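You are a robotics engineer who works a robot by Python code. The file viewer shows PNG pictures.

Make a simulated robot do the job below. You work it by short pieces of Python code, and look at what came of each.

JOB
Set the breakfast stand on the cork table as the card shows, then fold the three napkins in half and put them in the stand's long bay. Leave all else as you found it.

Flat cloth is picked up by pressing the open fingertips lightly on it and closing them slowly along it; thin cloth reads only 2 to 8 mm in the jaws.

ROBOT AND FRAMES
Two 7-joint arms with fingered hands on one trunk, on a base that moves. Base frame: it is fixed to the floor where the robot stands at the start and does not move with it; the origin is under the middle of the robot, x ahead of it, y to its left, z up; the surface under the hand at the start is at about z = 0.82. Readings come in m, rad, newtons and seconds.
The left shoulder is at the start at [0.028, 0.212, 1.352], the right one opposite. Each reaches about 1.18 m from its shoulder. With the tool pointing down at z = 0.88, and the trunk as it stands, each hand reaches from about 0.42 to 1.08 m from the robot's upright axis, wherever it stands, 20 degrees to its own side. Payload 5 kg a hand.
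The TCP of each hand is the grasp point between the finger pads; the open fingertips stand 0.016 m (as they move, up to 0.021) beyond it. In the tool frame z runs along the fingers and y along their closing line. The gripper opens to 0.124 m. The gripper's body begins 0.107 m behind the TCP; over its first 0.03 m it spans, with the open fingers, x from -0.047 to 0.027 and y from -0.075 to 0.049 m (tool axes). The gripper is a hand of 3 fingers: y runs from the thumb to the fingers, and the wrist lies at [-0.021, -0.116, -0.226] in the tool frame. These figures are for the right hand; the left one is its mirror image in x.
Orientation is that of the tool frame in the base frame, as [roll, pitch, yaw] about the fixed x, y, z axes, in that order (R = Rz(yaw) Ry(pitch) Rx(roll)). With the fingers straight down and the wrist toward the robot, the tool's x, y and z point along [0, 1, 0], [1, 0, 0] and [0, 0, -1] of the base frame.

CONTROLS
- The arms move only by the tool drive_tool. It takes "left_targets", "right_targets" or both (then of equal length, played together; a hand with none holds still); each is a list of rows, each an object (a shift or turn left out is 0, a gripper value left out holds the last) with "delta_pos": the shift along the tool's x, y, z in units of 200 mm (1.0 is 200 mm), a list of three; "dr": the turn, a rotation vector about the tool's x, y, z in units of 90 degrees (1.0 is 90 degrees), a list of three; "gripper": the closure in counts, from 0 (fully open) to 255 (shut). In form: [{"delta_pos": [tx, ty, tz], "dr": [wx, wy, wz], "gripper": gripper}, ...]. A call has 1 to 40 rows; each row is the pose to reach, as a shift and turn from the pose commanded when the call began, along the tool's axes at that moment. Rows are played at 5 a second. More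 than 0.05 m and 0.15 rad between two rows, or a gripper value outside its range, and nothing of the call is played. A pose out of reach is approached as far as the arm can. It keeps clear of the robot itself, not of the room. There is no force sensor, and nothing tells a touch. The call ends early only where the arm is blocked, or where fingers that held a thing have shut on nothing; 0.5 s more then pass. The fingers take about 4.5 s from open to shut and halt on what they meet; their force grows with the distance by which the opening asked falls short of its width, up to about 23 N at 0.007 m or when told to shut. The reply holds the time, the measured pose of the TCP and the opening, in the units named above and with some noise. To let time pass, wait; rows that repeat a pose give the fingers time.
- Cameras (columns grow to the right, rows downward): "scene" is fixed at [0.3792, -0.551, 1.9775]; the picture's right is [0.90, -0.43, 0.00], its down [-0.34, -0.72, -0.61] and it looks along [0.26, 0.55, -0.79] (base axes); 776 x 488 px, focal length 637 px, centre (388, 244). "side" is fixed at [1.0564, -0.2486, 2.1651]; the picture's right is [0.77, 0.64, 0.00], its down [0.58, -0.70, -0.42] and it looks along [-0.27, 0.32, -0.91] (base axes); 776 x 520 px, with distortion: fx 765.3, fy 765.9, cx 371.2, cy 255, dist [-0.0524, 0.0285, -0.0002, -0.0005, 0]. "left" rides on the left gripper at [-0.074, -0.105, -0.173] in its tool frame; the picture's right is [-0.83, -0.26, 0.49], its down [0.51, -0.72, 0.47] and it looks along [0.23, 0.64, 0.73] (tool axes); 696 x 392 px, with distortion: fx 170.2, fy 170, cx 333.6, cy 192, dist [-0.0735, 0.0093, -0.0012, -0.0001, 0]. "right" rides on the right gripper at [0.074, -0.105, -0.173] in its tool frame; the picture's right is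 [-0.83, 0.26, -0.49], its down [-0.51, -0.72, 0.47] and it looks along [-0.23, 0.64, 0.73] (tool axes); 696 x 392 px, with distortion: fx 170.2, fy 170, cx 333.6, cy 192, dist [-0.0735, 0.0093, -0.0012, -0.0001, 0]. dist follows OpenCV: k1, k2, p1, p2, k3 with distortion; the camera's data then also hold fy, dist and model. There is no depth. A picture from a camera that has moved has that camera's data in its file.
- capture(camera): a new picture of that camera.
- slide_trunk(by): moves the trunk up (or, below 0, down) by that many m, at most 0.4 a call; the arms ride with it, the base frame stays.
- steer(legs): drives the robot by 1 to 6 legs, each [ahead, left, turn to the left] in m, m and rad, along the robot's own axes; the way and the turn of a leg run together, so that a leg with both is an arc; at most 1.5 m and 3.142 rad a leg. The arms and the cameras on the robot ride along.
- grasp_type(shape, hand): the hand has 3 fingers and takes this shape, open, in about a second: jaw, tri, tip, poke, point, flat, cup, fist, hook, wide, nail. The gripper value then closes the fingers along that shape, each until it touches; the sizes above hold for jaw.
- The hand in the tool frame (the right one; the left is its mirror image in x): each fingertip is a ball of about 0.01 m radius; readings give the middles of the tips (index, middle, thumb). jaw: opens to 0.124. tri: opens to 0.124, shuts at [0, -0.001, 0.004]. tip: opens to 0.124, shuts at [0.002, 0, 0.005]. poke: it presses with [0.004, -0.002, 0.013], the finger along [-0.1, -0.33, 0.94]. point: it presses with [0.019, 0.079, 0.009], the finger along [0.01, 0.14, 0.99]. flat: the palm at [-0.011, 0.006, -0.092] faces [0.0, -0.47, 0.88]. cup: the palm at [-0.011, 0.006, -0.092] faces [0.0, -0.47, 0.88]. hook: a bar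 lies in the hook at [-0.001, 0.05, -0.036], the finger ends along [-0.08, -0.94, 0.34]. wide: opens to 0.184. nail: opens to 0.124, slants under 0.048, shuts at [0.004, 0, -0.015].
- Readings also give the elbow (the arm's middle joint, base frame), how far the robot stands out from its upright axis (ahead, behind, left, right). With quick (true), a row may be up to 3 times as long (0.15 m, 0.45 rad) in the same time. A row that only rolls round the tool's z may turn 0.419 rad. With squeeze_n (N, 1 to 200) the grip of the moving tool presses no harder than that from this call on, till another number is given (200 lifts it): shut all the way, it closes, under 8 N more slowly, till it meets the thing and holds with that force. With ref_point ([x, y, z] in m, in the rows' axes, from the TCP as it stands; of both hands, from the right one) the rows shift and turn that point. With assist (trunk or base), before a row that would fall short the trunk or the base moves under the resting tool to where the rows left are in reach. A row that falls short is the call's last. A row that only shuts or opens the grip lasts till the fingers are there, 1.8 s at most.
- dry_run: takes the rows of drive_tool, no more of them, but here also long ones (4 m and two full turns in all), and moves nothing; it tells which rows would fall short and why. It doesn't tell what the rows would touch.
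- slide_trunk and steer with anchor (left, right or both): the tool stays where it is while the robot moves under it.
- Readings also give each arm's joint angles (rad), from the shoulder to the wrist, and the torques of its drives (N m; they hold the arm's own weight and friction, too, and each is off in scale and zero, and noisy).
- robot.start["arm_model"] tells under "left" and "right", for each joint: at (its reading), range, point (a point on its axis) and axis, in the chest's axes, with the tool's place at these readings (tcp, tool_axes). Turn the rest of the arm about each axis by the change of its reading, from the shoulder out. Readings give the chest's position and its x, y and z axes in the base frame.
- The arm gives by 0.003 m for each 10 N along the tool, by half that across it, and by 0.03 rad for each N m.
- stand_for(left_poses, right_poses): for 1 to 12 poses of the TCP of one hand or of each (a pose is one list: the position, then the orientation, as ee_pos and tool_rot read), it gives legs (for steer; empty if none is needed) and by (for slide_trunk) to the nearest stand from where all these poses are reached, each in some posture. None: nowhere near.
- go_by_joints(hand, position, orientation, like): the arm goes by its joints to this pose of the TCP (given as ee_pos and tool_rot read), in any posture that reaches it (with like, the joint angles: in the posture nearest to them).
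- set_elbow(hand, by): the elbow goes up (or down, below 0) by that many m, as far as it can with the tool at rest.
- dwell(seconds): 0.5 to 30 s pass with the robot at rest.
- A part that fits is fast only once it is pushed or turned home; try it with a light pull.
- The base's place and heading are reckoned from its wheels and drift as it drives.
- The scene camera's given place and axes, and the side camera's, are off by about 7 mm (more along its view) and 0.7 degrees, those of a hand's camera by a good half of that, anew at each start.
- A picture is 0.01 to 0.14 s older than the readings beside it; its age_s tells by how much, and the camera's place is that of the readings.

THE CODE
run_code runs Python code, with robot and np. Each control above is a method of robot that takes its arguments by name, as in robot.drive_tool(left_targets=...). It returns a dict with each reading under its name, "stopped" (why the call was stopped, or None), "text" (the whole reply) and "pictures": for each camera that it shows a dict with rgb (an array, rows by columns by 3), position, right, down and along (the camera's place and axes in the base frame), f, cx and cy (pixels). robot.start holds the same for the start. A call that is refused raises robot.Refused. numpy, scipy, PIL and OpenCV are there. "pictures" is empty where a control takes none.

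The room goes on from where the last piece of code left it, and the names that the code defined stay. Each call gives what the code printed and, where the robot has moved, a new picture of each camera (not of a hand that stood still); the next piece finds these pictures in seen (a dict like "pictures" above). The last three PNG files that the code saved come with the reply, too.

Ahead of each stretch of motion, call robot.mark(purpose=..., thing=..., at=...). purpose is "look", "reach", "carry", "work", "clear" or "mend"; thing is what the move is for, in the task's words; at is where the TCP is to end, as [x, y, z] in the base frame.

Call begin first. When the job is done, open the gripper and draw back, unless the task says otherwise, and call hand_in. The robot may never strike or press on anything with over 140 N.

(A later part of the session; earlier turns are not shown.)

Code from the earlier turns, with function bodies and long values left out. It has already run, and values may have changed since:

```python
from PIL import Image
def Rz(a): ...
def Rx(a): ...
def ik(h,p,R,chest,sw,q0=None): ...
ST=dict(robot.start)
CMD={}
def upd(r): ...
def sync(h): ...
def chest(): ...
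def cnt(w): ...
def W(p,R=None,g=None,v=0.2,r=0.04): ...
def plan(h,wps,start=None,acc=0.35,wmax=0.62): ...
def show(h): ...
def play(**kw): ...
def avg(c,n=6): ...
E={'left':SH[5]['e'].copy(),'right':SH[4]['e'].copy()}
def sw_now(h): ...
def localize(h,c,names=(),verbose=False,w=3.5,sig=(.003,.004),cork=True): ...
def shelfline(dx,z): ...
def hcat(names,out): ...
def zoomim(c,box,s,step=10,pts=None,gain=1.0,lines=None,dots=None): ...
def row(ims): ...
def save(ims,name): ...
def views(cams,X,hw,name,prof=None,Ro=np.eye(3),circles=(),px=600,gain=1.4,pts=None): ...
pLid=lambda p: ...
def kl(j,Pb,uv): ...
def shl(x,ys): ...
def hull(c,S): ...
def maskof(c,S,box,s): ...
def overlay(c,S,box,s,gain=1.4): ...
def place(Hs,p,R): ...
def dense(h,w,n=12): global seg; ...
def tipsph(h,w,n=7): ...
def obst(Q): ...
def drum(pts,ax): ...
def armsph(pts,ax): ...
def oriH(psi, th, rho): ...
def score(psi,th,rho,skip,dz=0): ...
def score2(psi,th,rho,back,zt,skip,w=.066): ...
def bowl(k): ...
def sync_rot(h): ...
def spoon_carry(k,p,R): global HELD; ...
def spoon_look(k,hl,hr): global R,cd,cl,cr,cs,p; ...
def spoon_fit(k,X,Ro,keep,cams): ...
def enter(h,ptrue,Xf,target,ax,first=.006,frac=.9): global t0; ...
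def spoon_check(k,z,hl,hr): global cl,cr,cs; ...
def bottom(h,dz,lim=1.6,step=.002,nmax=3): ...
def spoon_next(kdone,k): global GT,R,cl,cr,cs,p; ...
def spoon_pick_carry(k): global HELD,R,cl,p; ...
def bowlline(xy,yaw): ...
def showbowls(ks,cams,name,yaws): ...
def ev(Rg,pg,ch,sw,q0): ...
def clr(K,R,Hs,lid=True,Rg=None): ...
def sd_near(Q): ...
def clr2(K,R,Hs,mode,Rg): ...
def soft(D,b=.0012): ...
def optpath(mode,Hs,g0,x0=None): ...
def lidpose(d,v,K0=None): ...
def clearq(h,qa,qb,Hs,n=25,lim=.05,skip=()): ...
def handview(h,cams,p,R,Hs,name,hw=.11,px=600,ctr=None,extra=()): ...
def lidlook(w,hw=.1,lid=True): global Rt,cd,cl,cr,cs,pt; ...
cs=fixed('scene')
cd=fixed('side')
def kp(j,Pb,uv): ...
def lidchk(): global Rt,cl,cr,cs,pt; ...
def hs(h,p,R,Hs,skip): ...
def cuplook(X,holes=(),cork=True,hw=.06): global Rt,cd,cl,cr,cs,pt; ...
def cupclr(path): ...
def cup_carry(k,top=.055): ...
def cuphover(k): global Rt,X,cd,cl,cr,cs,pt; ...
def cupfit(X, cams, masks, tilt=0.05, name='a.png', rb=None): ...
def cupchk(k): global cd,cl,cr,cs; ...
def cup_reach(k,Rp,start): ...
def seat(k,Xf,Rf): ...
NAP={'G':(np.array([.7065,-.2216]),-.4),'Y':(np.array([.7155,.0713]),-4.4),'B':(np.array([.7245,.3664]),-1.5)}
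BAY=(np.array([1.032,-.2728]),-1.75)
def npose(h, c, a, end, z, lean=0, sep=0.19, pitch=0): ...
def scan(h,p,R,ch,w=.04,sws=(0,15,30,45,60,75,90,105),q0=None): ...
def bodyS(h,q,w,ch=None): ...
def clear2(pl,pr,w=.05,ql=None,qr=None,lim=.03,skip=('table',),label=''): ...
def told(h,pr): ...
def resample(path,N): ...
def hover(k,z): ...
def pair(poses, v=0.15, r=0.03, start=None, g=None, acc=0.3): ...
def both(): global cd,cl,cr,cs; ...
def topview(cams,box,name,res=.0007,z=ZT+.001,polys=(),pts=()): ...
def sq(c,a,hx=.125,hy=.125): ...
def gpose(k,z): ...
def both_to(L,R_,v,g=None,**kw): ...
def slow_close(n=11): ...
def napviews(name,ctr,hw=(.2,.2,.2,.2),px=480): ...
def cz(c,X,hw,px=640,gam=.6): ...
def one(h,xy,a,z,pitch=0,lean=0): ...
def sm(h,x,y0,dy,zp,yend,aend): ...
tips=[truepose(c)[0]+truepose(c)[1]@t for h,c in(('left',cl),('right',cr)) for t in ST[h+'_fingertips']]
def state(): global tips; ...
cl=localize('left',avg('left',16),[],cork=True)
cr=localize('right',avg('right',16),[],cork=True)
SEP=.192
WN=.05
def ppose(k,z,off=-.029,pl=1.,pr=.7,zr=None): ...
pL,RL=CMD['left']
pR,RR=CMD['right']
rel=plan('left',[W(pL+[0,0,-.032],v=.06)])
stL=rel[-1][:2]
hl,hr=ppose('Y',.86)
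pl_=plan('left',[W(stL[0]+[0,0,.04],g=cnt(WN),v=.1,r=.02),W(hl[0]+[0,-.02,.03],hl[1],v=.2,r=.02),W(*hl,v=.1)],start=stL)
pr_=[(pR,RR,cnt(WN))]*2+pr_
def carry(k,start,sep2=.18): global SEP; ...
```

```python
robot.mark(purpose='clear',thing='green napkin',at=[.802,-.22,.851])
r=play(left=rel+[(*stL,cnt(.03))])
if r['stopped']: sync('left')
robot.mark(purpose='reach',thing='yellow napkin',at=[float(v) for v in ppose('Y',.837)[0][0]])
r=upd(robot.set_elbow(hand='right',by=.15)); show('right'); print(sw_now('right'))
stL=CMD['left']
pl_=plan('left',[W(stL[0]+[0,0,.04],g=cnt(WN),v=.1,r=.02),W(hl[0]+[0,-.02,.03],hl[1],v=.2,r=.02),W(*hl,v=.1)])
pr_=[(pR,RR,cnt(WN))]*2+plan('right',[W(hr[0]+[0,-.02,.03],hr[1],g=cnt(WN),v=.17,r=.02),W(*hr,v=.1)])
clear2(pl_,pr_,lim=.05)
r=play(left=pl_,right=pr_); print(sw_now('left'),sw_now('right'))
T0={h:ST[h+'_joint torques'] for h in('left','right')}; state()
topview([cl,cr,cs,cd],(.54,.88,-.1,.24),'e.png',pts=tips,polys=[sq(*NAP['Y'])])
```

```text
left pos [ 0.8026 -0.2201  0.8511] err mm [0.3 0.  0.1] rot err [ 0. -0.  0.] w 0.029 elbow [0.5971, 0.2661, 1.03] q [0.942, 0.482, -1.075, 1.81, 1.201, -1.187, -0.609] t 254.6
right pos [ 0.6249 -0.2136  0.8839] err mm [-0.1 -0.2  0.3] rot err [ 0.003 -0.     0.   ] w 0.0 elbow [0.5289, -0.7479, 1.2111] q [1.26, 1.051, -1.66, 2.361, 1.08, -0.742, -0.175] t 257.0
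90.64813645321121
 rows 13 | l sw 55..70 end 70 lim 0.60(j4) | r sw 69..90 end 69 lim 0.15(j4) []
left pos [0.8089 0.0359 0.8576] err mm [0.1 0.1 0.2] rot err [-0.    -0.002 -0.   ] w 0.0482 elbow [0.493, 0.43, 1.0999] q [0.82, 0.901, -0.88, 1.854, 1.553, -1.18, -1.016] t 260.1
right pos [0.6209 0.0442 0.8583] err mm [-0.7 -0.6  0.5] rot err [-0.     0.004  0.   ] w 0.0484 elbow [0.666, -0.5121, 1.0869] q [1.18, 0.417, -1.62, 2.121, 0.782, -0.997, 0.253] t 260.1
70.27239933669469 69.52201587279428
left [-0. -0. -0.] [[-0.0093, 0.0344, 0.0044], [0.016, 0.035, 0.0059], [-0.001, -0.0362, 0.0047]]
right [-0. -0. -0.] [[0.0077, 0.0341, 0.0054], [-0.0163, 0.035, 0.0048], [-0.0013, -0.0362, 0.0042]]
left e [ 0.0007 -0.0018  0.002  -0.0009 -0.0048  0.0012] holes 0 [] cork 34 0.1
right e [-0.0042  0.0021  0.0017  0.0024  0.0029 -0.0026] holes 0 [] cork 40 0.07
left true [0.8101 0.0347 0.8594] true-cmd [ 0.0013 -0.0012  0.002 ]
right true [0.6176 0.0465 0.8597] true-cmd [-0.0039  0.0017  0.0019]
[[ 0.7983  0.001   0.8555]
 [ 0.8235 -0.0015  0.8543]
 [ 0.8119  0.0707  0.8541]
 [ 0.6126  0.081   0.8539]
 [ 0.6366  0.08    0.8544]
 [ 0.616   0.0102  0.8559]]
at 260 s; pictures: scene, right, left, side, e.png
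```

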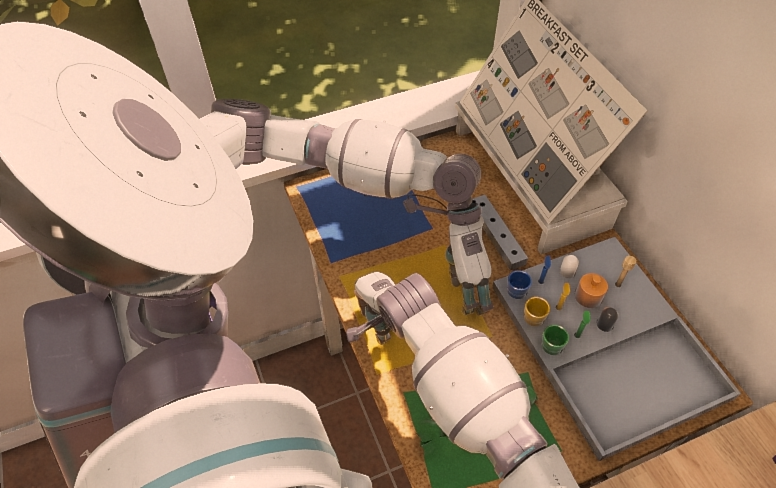

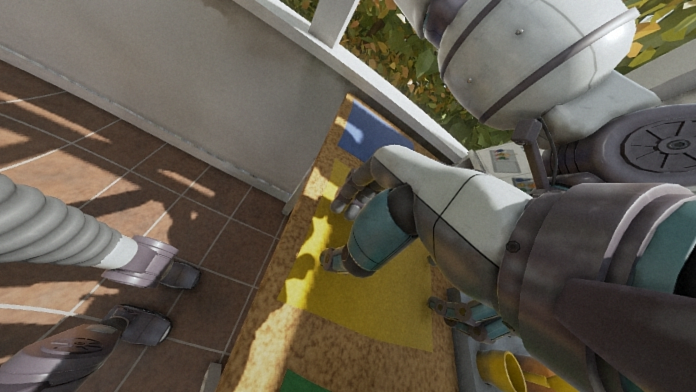

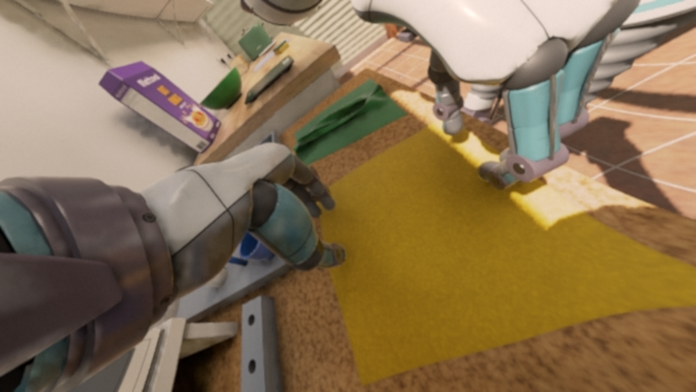

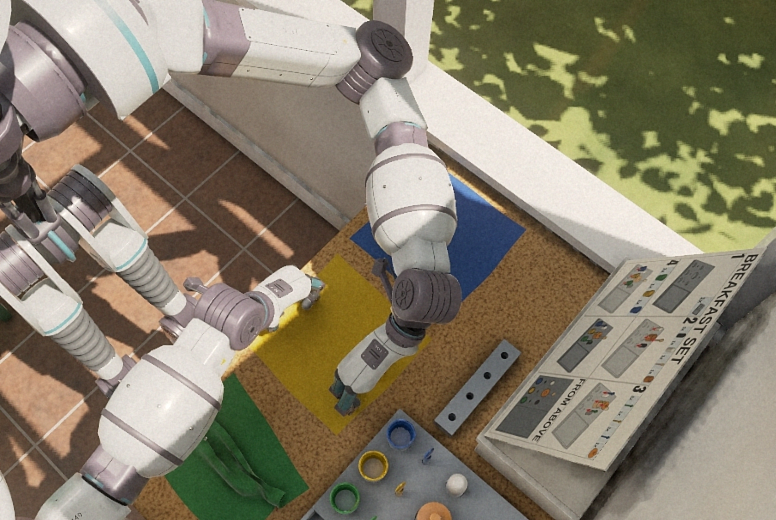

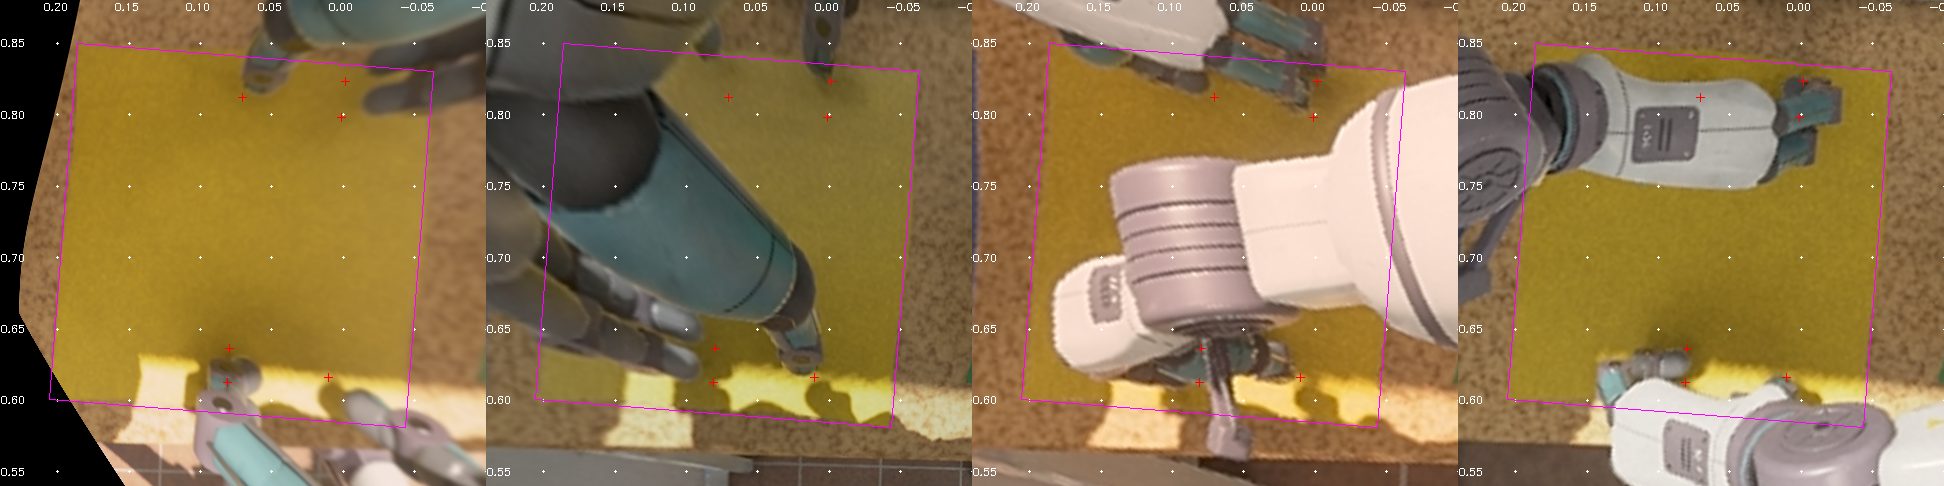

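```python
E['left'][:3]=[.0013,-.0013,.002]; E['right'][:3]=[-.0037,.002,.0017]
L,R_=ppose('Y',.846); R_=(R_[0]+[0,.0015,0],R_[1]); both_to(L,R_,.05); T0={h:ST[h+'_joint torques'] for h in('left','right')}
L,R_=ppose('Y',.8368,zr=.8378); R_=(R_[0]+[0,.0015,0],R_[1]); r=both_to(L,R_,.02); state()
```

```text
left pos [0.8079 0.0365 0.8437] err mm [ 0.2  0.2 -0.3] rot err [-0.    -0.002 -0.   ] w 0.0482 elbow [0.491, 0.4279, 1.095] q [0.806, 0.895, -0.885, 1.838, 1.545, -1.168, -1.033] t 261.1
right pos [0.6212 0.0494 0.8446] err mm [-0.1  0.1  0.3] rot err [-0.     0.004  0.   ] w 0.0484 elbow [0.662, -0.507, 1.08] q [1.162, 0.407, -1.628, 2.094, 0.766, -0.983, 0.244] t 261.1
left pos [0.8082 0.0367 0.837 ] err mm [0.5 0.4 2.2] rot err [ 0.005 -0.002 -0.   ] w 0.0503 elbow [0.491, 0.426, 1.093] q [0.803, 0.89, -0.89, 1.829, 1.538, -1.164, -1.038] t 262.2
right pos [0.6211 0.0497 0.8381] err mm [-0.2  0.4  2. ] rot err [0.006 0.003 0.   ] w 0.0486 elbow [0.6592, -0.508, 1.077] q [1.154, 0.408, -1.632, 2.086, 0.757, -0.969, 0.239] t 262.2
left [0.7 0.9 5.4] [[-0.0093, 0.0344, 0.0044], [0.016, 0.035, 0.0059], [0.0008, -0.0364, 0.0027]]
right [1.  0.8 4.5] [[0.0077, 0.0341, 0.0054], [-0.0163, 0.035, 0.0048], [-0.0013, -0.0362, 0.0042]]
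left e [ 0.0009 -0.0018  0.0021 -0.0019 -0.0043  0.0005] holes 0 [] cork 33 0.09
right e [-0.0045  0.002   0.0023  0.002   0.0042 -0.0028] holes 0 [] cork 28 0.15
left true [0.8091 0.0355 0.8392] true-cmd [ 0.0014 -0.0009  0.0044]
right true [0.6176 0.0515 0.8402] true-cmd [-0.0037  0.0023  0.0041]
[[ 0.7973  0.0018  0.8352]
 [ 0.8225 -0.0007  0.8339]
 [ 0.8127  0.0717  0.8361]
 [ 0.6126  0.0861  0.8347]
 [ 0.6366  0.0851  0.8351]
 [ 0.6159  0.0153  0.8363]]
at 262 s; pictures: scene, right, left, side
```

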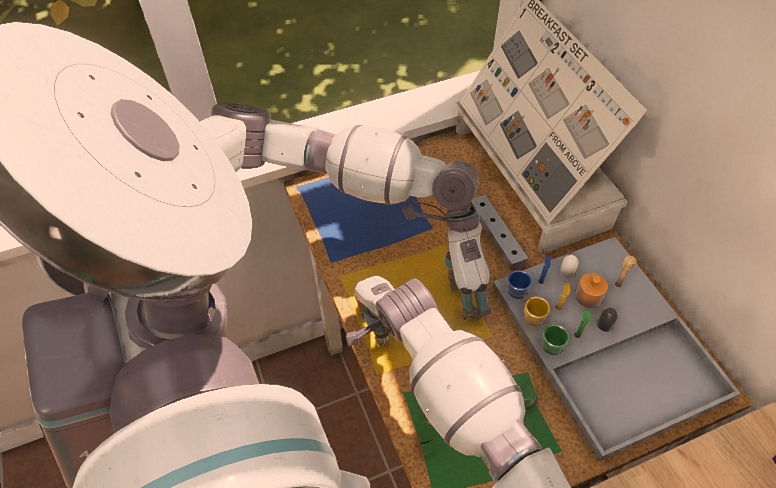

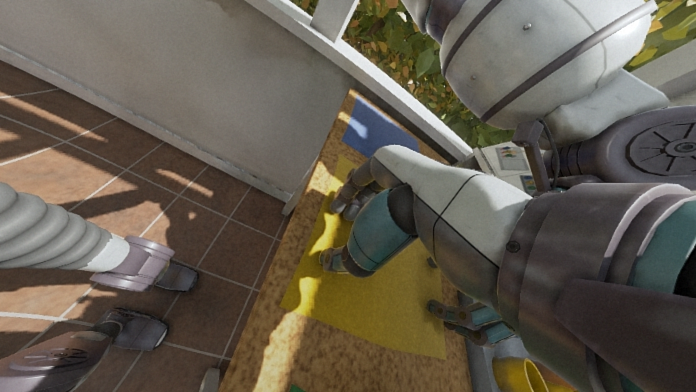

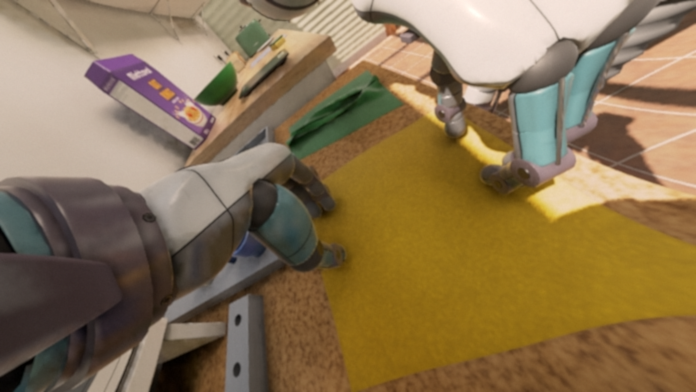

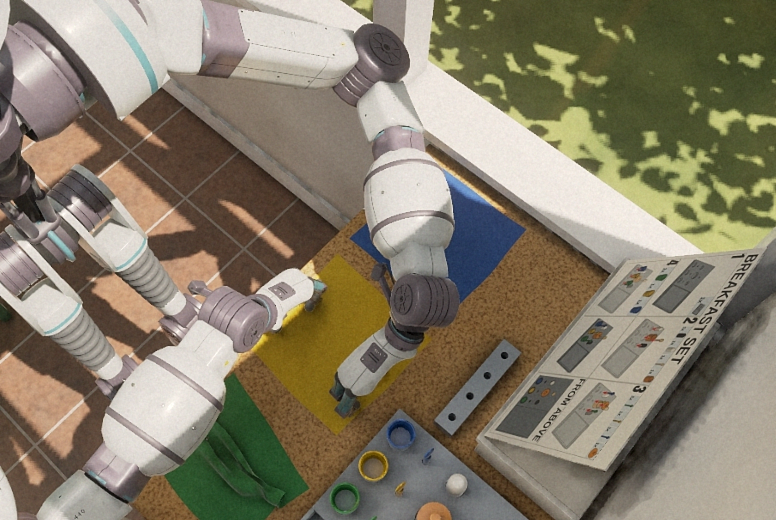

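```python
robot.mark(purpose='work',thing='yellow napkin',at=[.808,.036,.835])
def slow_close(n=11,sq_=12,dp=1.):
    gs=[int(round(g)) for g in np.linspace(cnt(WN),255,n+1)[1:]]+[255]
    P={h:(CMD[h][0]+[0,0,.0006*dp],Rx(-dp)@CMD[h][1]) for h in('left','right')}
    return play(**{h:[(*P[h],g) for g in gs] for h in P},squeeze_n=sq_)
r=slow_close(); state(); topview([cl,cr,cs,cd],(.54,.88,-.1,.24),'d.png',pts=tips,polys=[sq(*NAP['Y'])])
```

```text
left pos [0.8078 0.0367 0.836 ] err mm [0.1 0.4 0.6] rot err [ 0.    -0.001 -0.   ] w 0.0076 elbow [0.488, 0.4269, 1.092] q [0.792, 0.892, -0.88, 1.822, 1.56, -1.154, -1.063] t 266.1
right pos [0.6214 0.0492 0.8373] err mm [ 0.1 -0.1  0.6] rot err [ 0.002 -0.001 -0.002] w 0.0064 elbow [0.6621, -0.5031, 1.0771] q [1.159, 0.398, -1.634, 2.084, 0.757, -0.993, 0.246] t 266.1
left [ 0.2 -0.4  0.2] [[-0.0082, 0.012, 0.0038], [0.0164, 0.0117, 0.0028], [0.0003, -0.0053, 0.0006]]
right [ 0.7  0.9 -0.9] [[0.0093, 0.0098, 0.0026], [-0.015, 0.0109, 0.0027], [0.0016, -0.0054, 0.0012]]
left e [ 0.0009 -0.0019  0.0019 -0.0011 -0.0038  0.0009] holes 0 [] cork 37 0.09
right e [-0.0042  0.0022  0.0019  0.0021  0.003  -0.0035] holes 0 [] cork 32 0.12
left true [0.8091 0.0356 0.838 ] true-cmd [ 0.0014 -0.0007  0.0026]
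right true [0.6182 0.0512 0.8393] true-cmd [-0.0031  0.0019  0.0026]
[[0.8    0.0241 0.8345]
 [0.8246 0.0226 0.8357]
 [0.8098 0.0408 0.8372]
 [0.6097 0.0617 0.8364]
 [0.634  0.0607 0.8363]
 [0.6161 0.0459 0.8382]]
at 266 s; pictures: scene, right, left, side, d.png
```

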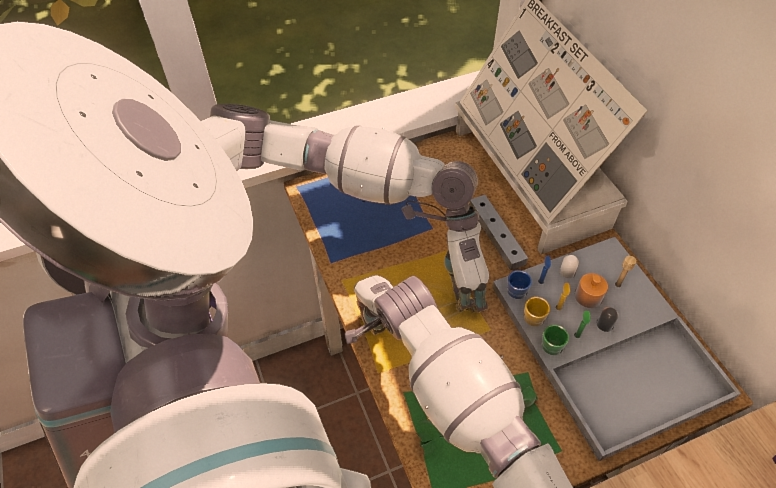

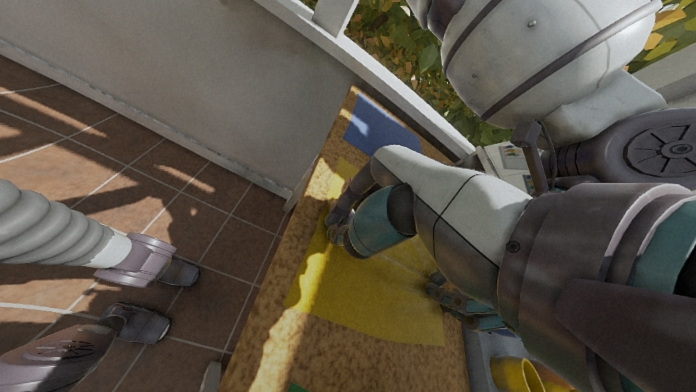

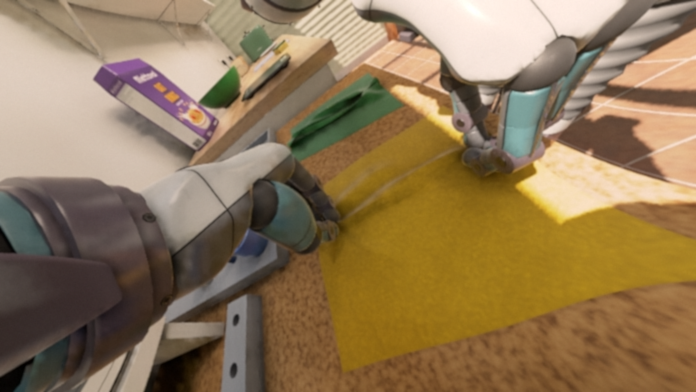

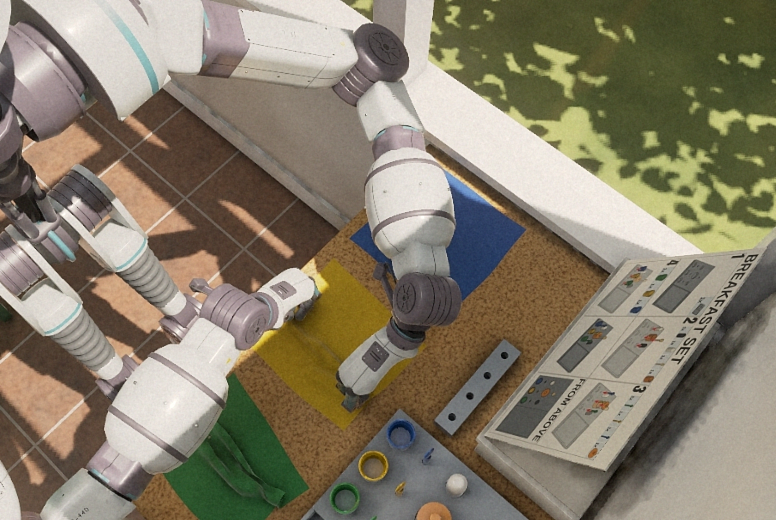

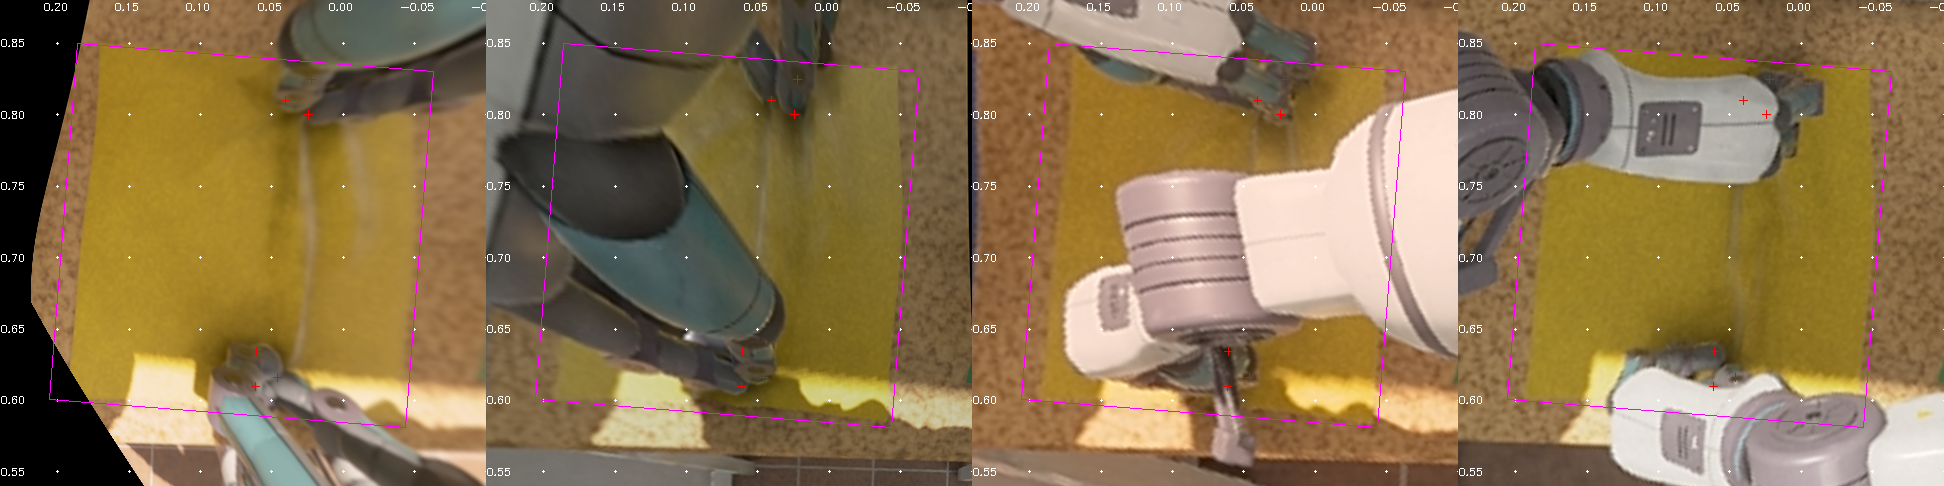

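```python
robot.mark(purpose='work',thing='yellow napkin',at=[.803,.036,.87])
r=both_to((CMD['left'][0]+[-.005,0,.035],None),(CMD['right'][0]+[.005,0,.035],None),.04)
if r['stopped']: sync('left'); sync('right')
state(); topview([cl,cr,cs,cd],(.54,.88,-.1,.24),'e.png',pts=tips,polys=[sq(*NAP['Y'])]); napviews('a.png',[.7155,.05,.85],px=700)
```

```text
STOPPED: stopped in row 5 (right hand): the held thing left the tool; the commanded pose is now the measured one
clock: 267.6
left_ee_pos: [0.8036, 0.037, 0.8696]
left_tool_rot: [3.109, -0.005, -0.077]
left_gripper_width: 0.0
left_shape: jaw
left_fingertips: [[-0.0084, 0.0091, 0.0071], [0.0156, 0.0079, 0.0047], [0.001, -0.0072, 0.0043]]
left_joint angles: [0.824, 0.923, -0.876, 1.88, 1.58, -1.169, -1.012]
left_joint torques: [30.11, 18.47, 14.3, 8.66, 0.87, 0.19, 0.46]
left_elbow: [0.49, 0.437, 1.1069]
right_ee_pos: [0.6258, 0.0491, 0.8706]
right_tool_rot: [-3.114, 0.002, 3.063]
right_gripper_width: 0.0
right_shape: jaw
right_fingertips: [[0.0087, 0.0082, 0.0056], [-0.0153, 0.005, 0.0034], [-0.001, -0.006, 0.0027]]
right_joint angles: [1.196, 0.398, -1.602, 2.122, 0.801, -1.035, 0.258]
right_joint torques: [41.41, -3.74, 21.38, 9.46, -0.02, 1.21, 0.07]
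right_elbow: [0.6721, -0.503, 1.0911]
left joints allow a turn about the tool's z of: [2.618, -1.222]
right joints allow a turn about the tool's z of: [1.396, -2.094]
trunk travel left (down, up): [-0.535, 0.029]
robot x, y, heading: [0.2705, -0.1418, 0.006]
stands out: [0.63, 0.26, 0.67, 0.43]
chest position: [0.2794, -0.1401, 1.3566]
chest axes: [[0.973, 0.0021, -0.2308], [-0.0021, 1.0, 0.0], [0.2308, 0.0004, 0.973]]
stopped in row 5 (right hand): the held thing left the tool; the commanded pose is now the measured one
left pos [0.8036 0.037  0.8696] err mm [ 0.9  0.7 -0.8] rot err [ 0.002 -0.004 -0.   ] w 0.0 elbow [0.49, 0.437, 1.1069] q [0.824, 0.923, -0.876, 1.88, 1.58, -1.169, -1.012] t 267.6
right pos [0.6258 0.0491 0.8706] err mm [-0.5 -0.2 -1.1] rot err [ 0.002 -0.001 -0.002] w 0.0 elbow [0.6721, -0.503, 1.0911] q [1.196, 0.398, -1.602, 2.122, 0.801, -1.035, 0.258] t 267.6
left [ 0.3 -0.1 -0.1] [[-0.0084, 0.0091, 0.0071], [0.0156, 0.0079, 0.0047], [0.001, -0.0072, 0.0043]]
right [-0.3  1.6 -1.6] [[0.0087, 0.0082, 0.0056], [-0.0153, 0.005, 0.0034], [-0.001, -0.006, 0.0027]]
left e [ 0.0009 -0.0018  0.0018 -0.0005 -0.0041  0.0011] holes 0 [] cork 41 0.09
right e [-0.0041  0.0021  0.002   0.0041  0.0032 -0.0032] holes 0 [] cork 42 0.08
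left true [0.8046 0.0357 0.8709] true-cmd [ 0.001  -0.0013  0.0013]
right true [0.6229 0.0509 0.8724] true-cmd [-0.0029  0.0018  0.0018]
[[0.7956 0.027  0.864 ]
 [0.8196 0.0265 0.8666]
 [0.8062 0.0426 0.8663]
 [0.6149 0.0596 0.8666]
 [0.6385 0.0545 0.8689]
 [0.6234 0.0447 0.8699]]
at 268 s; pictures: scene, right, left, side, e.png, a.png
```

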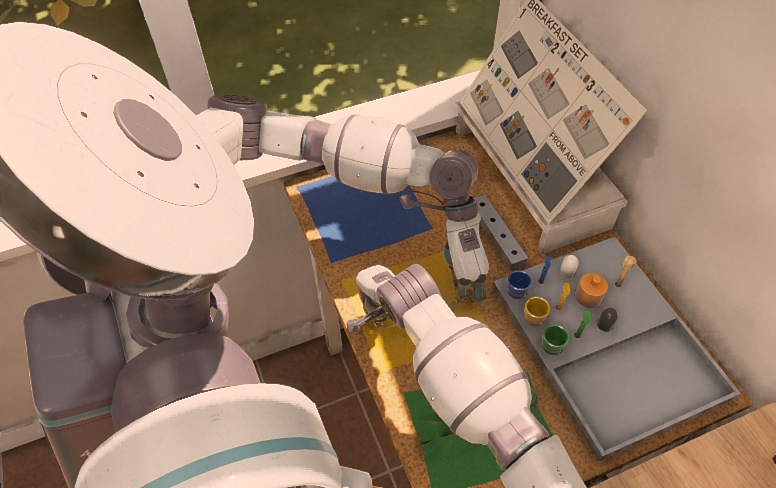

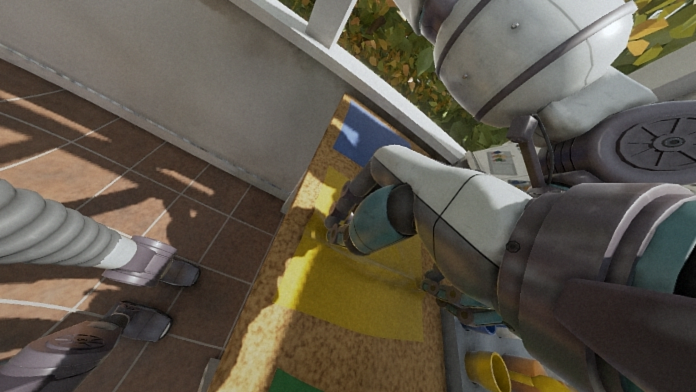

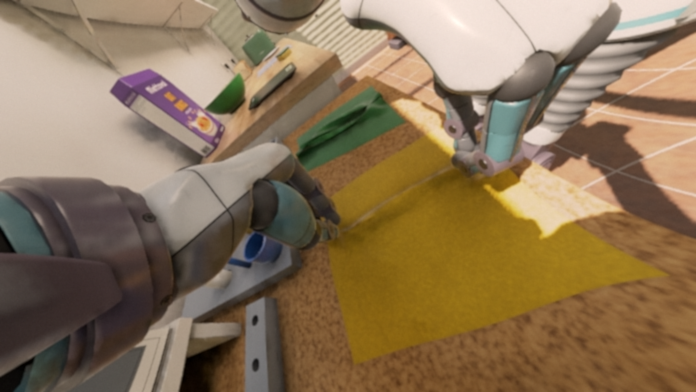

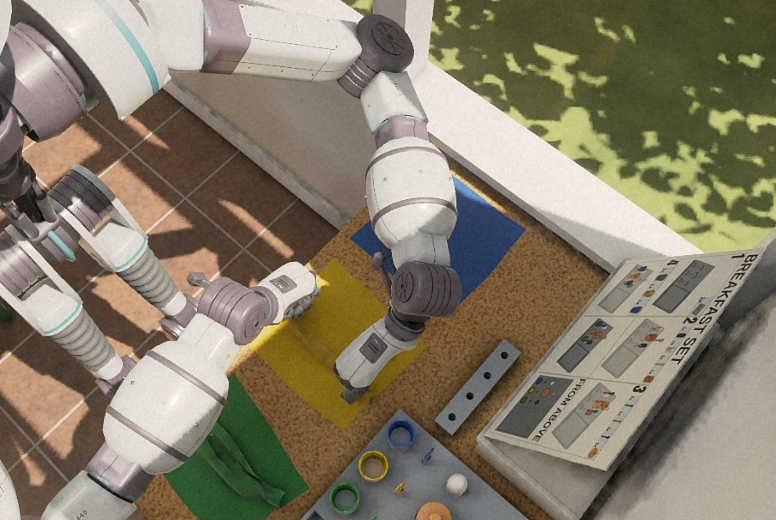

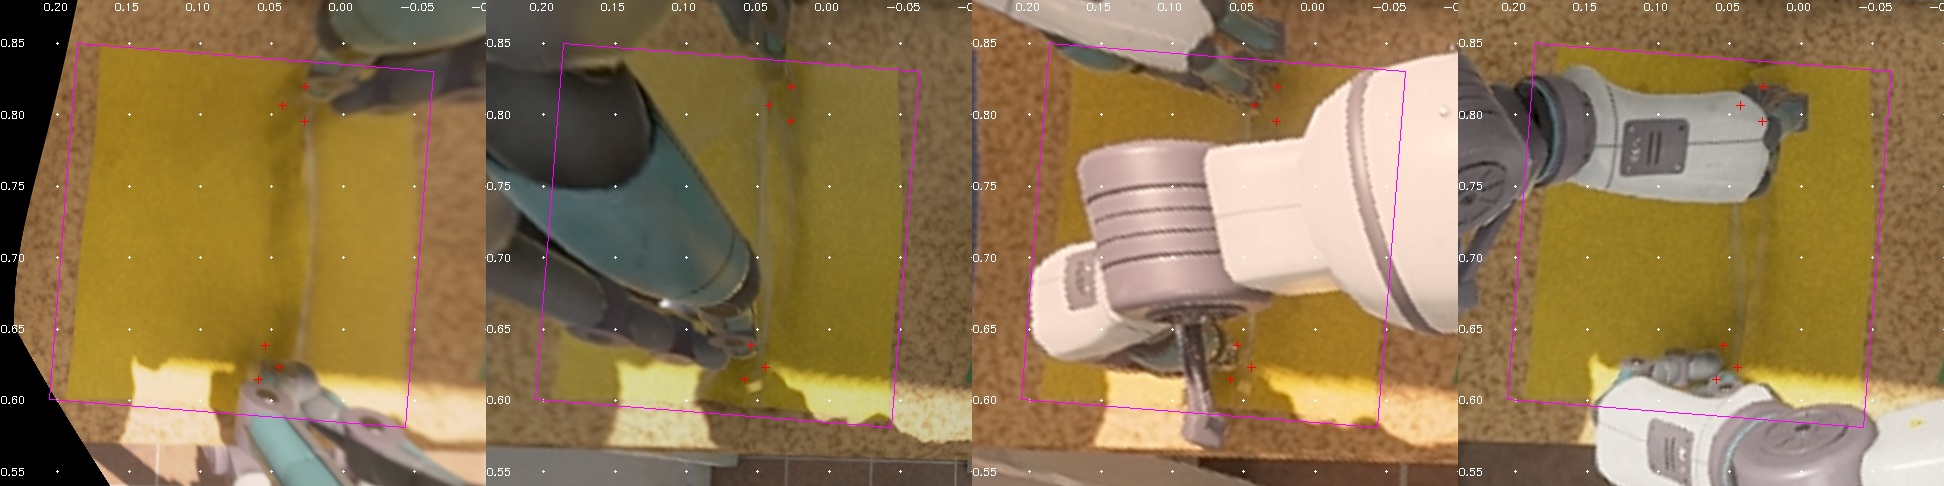

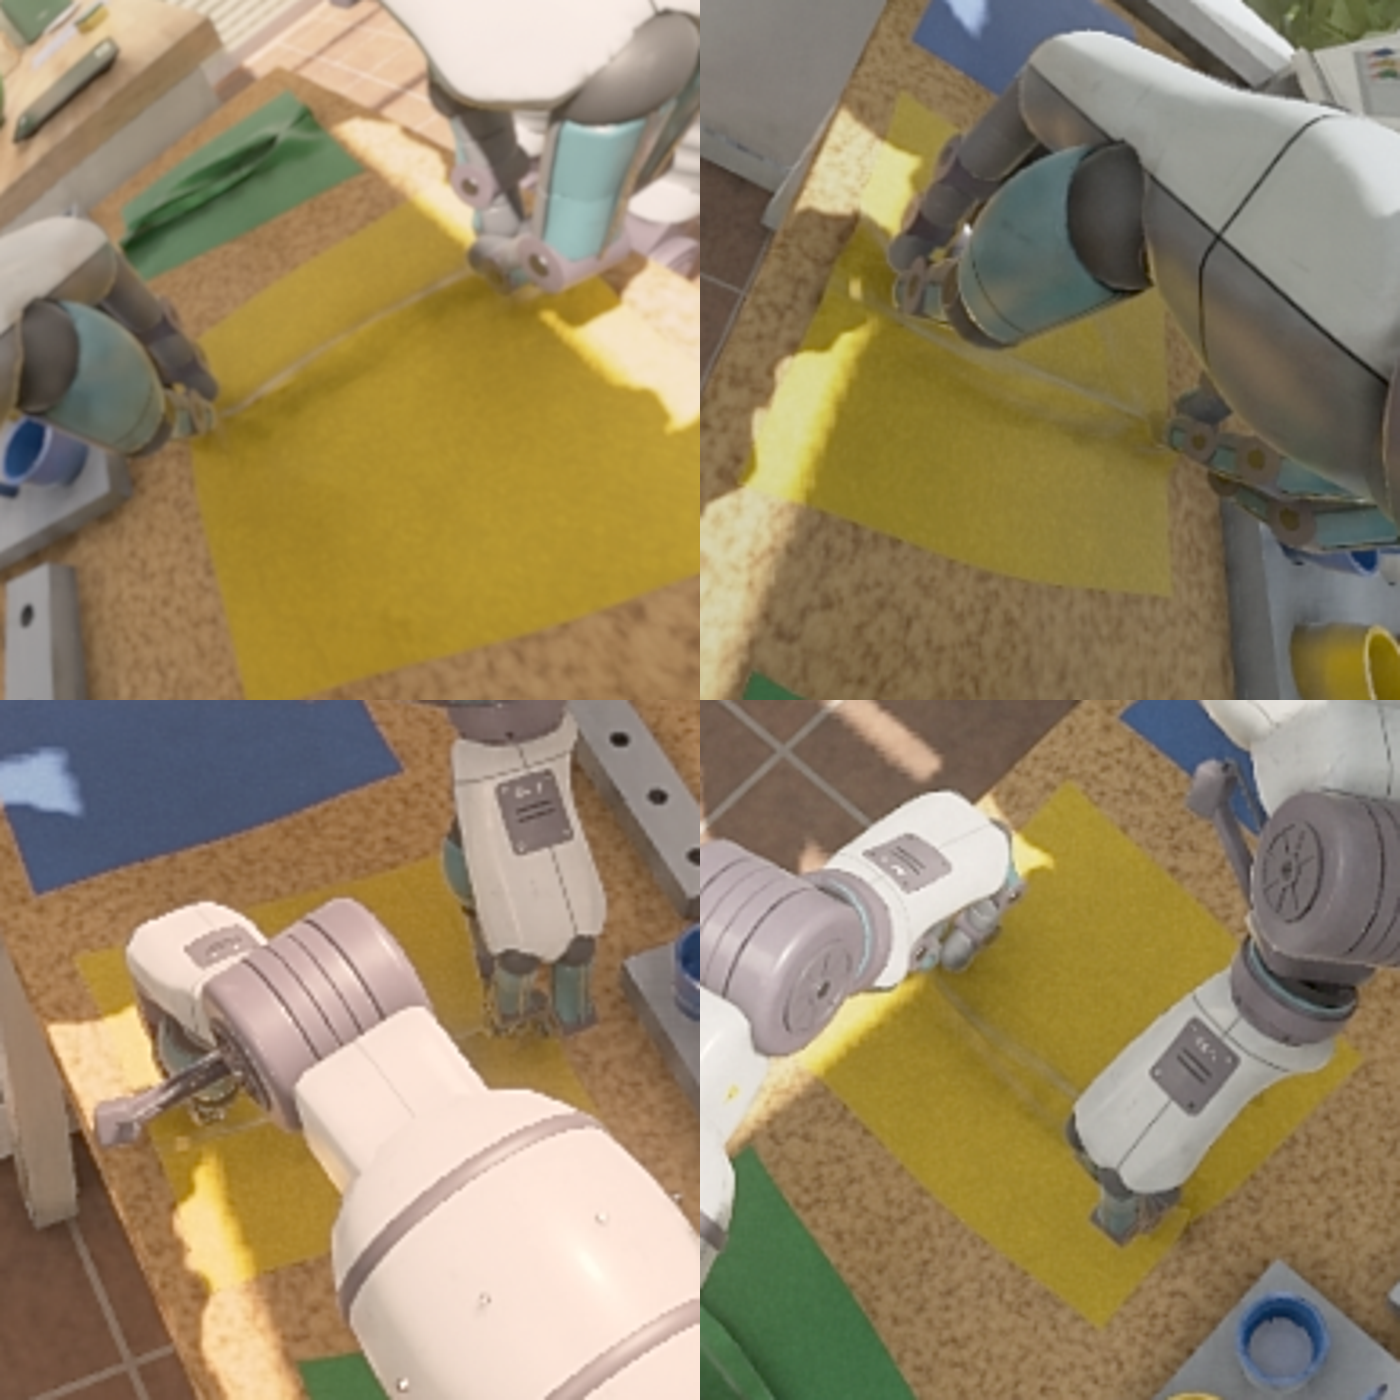

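```python
cl=localize('left',avg('left',16),[],cork=True); cr=localize('right',avg('right',16),[],cork=True)
def chroma(c):
    c2=dict(c); a=c['rgb'].astype(float); y=(a[...,1]-a[...,2])/(a.sum(2)+20); lo,hi=.1,.36; v=np.clip((y-lo)/(hi-lo),0,1); c2['rgb']=(np.stack([v,v,v],2)*255).astype(np.uint8); return c2
views([chroma(cr),chroma(cs),cr],np.array([.59,.047,.83]),.05,'a.png',gain=1.)
views([chroma(cd),chroma(cl),cd,chroma(cr)],np.array([.836,.033,.83]),.05,'b.png',gain=1.,px=480)
views([cl,cd,cs],np.array([.72,-.21,.83]),.15,'c.png',gain=1.7)
```

```text
left e [ 0.0009 -0.0018  0.0018 -0.0006 -0.0042  0.001 ] holes 0 [] cork 41 0.1
right e [-0.0042  0.0021  0.0019  0.0039  0.0031 -0.003 ] holes 0 [] cork 41 0.06
at 268 s; pictures: a.png, b.png, c.png
```

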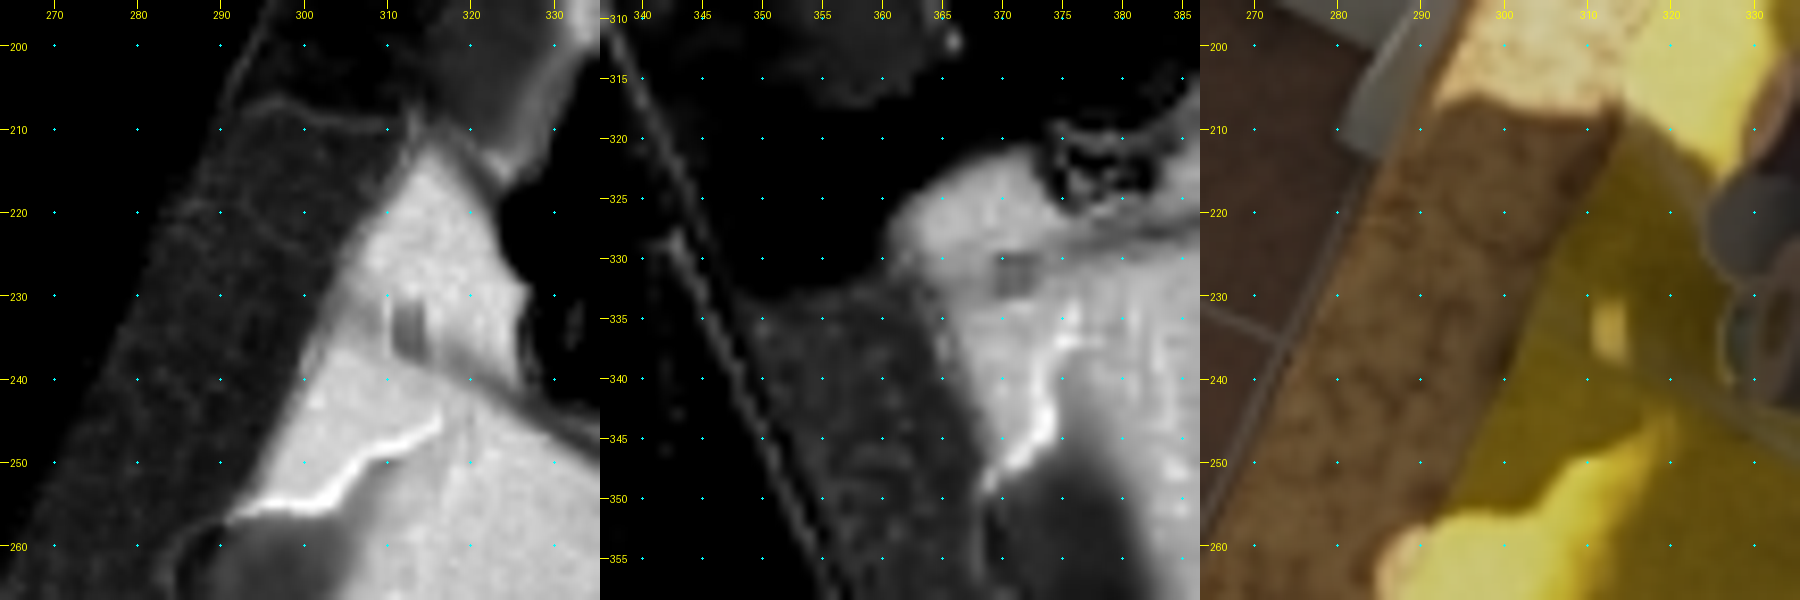

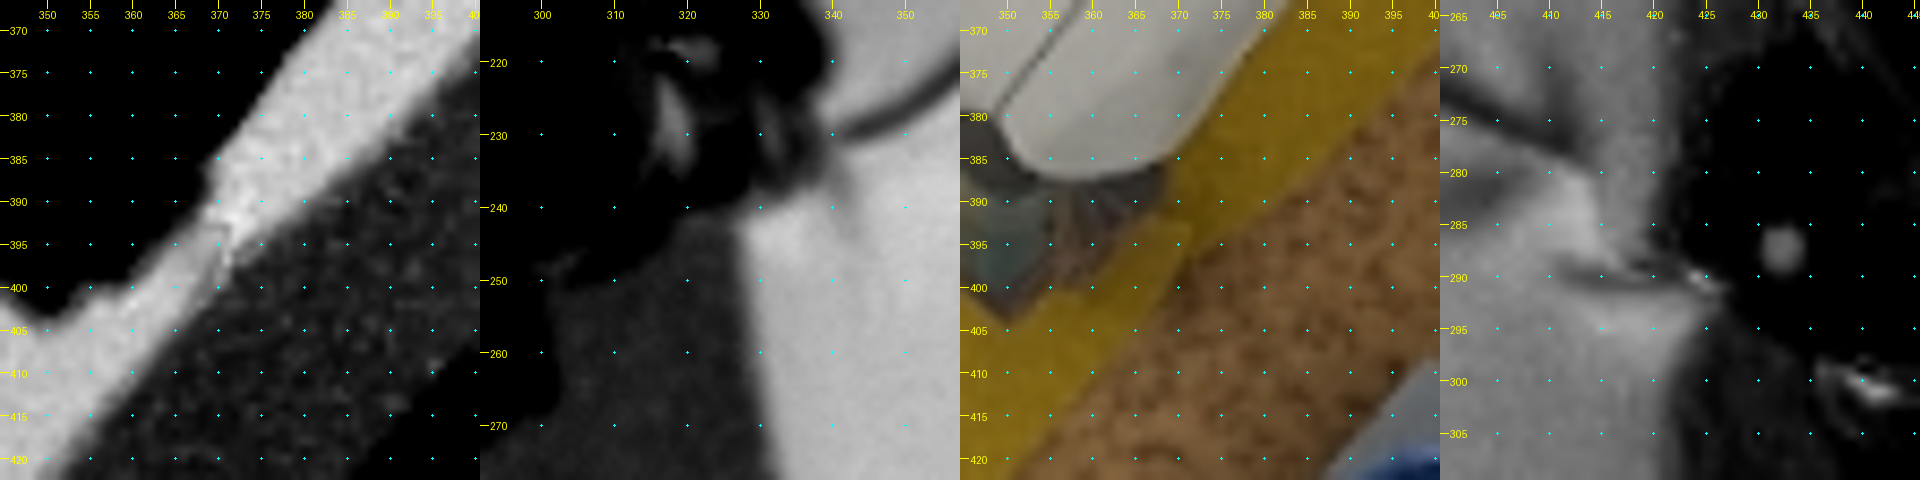

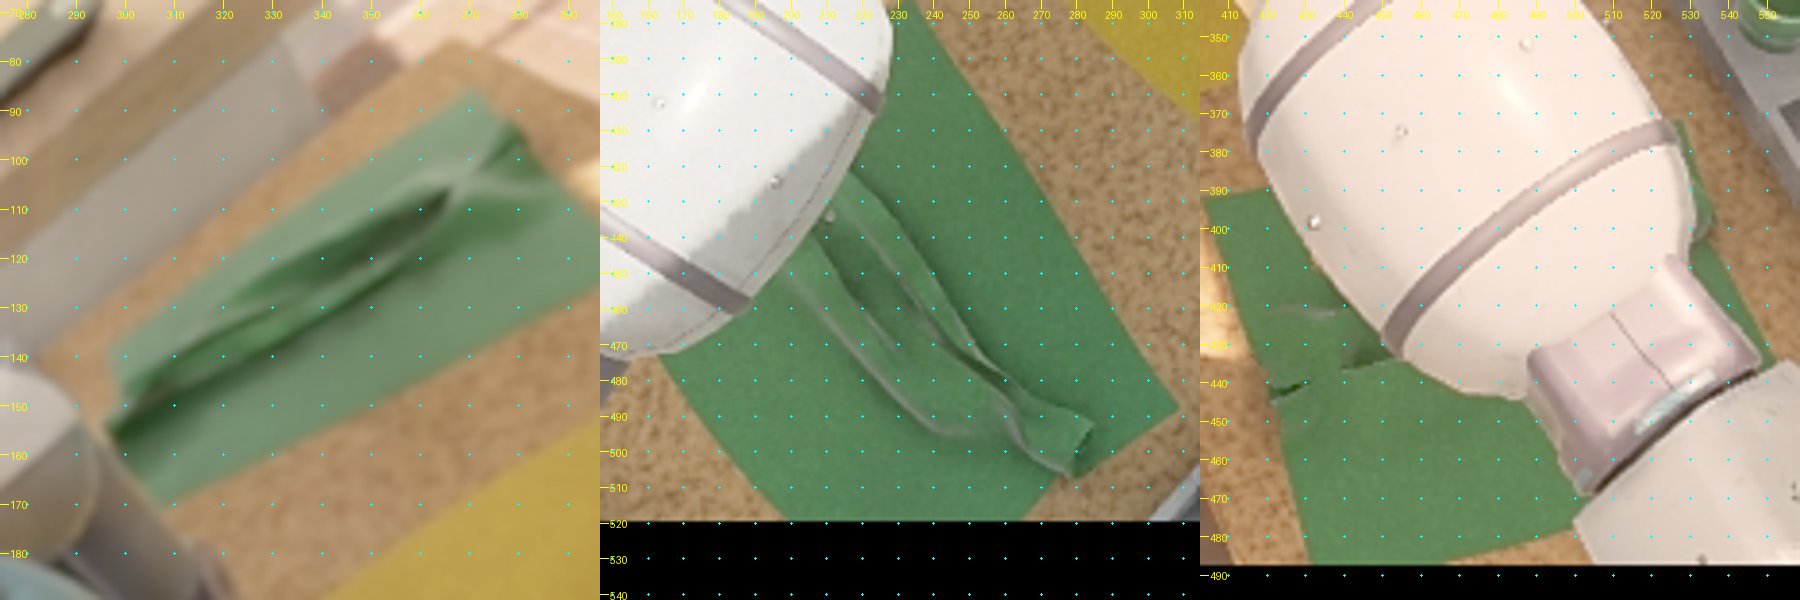

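```python
robot.mark(purpose='mend',thing='yellow napkin',at=[.81,.155,.836])
WN=.036; g=cnt(WN)
def stroke(h,x,y0,dy,zp=.8375,a=-4,v=.025,ztop=.866):
    return [W(*one(h,(x,y0),a,ztop,.2),g=g,v=.07,r=.006),W(*one(h,(x,y0),a,zp,.2),v=.04,r=0),W(*one(h,(x,y0+dy),a,zp,.2),v=v,r=0),W(*one(h,(x,y0+dy),a,.853,.2),v=.06,r=.004)]
pl_=plan('left',stroke('left',.812,.118,.031,ztop=.869)+[W(*one('left',(.811,.085),-4,.853,.3),v=.1)]); pr_=plan('right',stroke('right',.624,.128,.018,zp=.8385,v=.0145,ztop=.869)+[W(*one('right',(.62,.09),-4,.853,.1),v=.1)])
print(len(pl_),len(pr_)); clear2(pl_,pr_,lim=.05)
```

```text
23 22
 rows 23 | l sw 71..77 end 74 lim 0.64(j4) | r sw 64..68 end 67 lim 0.40(j4) [('larm:post', 0.01, 18)]
at 268 s; pictures: none, as the robot has not moved
```

```python
q,pts,_=ik('left',*CMD['left'],chest(),47,ST['left_joint angles']); by=pts[3][2]-ST['left_elbow'][2]; print(by)
clear2(pl_,pr_,ql=q,lim=.05)
r=upd(robot.set_elbow(hand='left',by=float(by))); show('left'); print(sw_now('left'))
r=play(left=pl_,right=pr_,squeeze_n=5)
if r['stopped']: sync('left'); sync('right')
state(); topview([cl,cr,cs,cd],(.54,.88,-.1,.24),'d.png',pts=tips,polys=[sq(*NAP['Y'])])
```

```text
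-0.11226598343911709
 rows 23 | l sw 47..53 end 49 lim 0.47(j6) | r sw 64..68 end 67 lim 0.40(j4) []
left pos [0.8032 0.037  0.8698] err mm [-0.4  0.   0.2] rot err [-0.007  0.003 -0.001] w 0.0 elbow [0.448, 0.358, 0.998] q [0.548, 0.67, -0.419, 1.878, 1.368, -1.508, -1.052] t 269.3
47.692470736361926
left pos [0.8096 0.086  0.851 ] err mm [-0.1 -0.3  0. ] rot err [-0.     0.004 -0.   ] w 0.0361 elbow [0.438, 0.3758, 1.009] q [0.531, 0.717, -0.394, 1.822, 1.381, -1.508, -1.124] t 274.3
right pos [0.6237 0.088  0.8514] err mm [0.  0.  0.1] rot err [-0.003  0.     0.   ] w 0.0364 elbow [0.6721, -0.4699, 1.074] q [1.166, 0.325, -1.614, 2.042, 0.77, -1.002, 0.253] t 274.3
left [1.2 1.8 0.9] [[-0.0089, 0.0281, 0.0044], [0.0153, 0.0276, 0.0052], [0.0004, -0.0294, 0.004]]
right [ 0.1  0.4 -1.8] [[0.0092, 0.0279, 0.0045], [-0.0151, 0.0268, 0.0059], [-0.0007, -0.0285, 0.0038]]
left e [ 0.0015 -0.0019  0.0019 -0.0029 -0.0051  0.0028] holes 0 [] cork 56 0.15
right e [-0.0042  0.0022  0.0014  0.003   0.0008 -0.0047] holes 0 [] cork 14 0.16
left true [0.8116 0.0847 0.8529] true-cmd [ 0.0019 -0.0016  0.0019]
right true [0.6207 0.09   0.8527] true-cmd [-0.003   0.002   0.0014]
[[0.8009 0.0573 0.8487]
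 [0.825  0.0562 0.848 ]
 [0.814  0.114  0.8488]
 [0.6136 0.1185 0.8481]
 [0.6377 0.1156 0.8467]
 [0.6193 0.0615 0.849 ]]
at 274 s; pictures: scene, right, left, side, d.png
```

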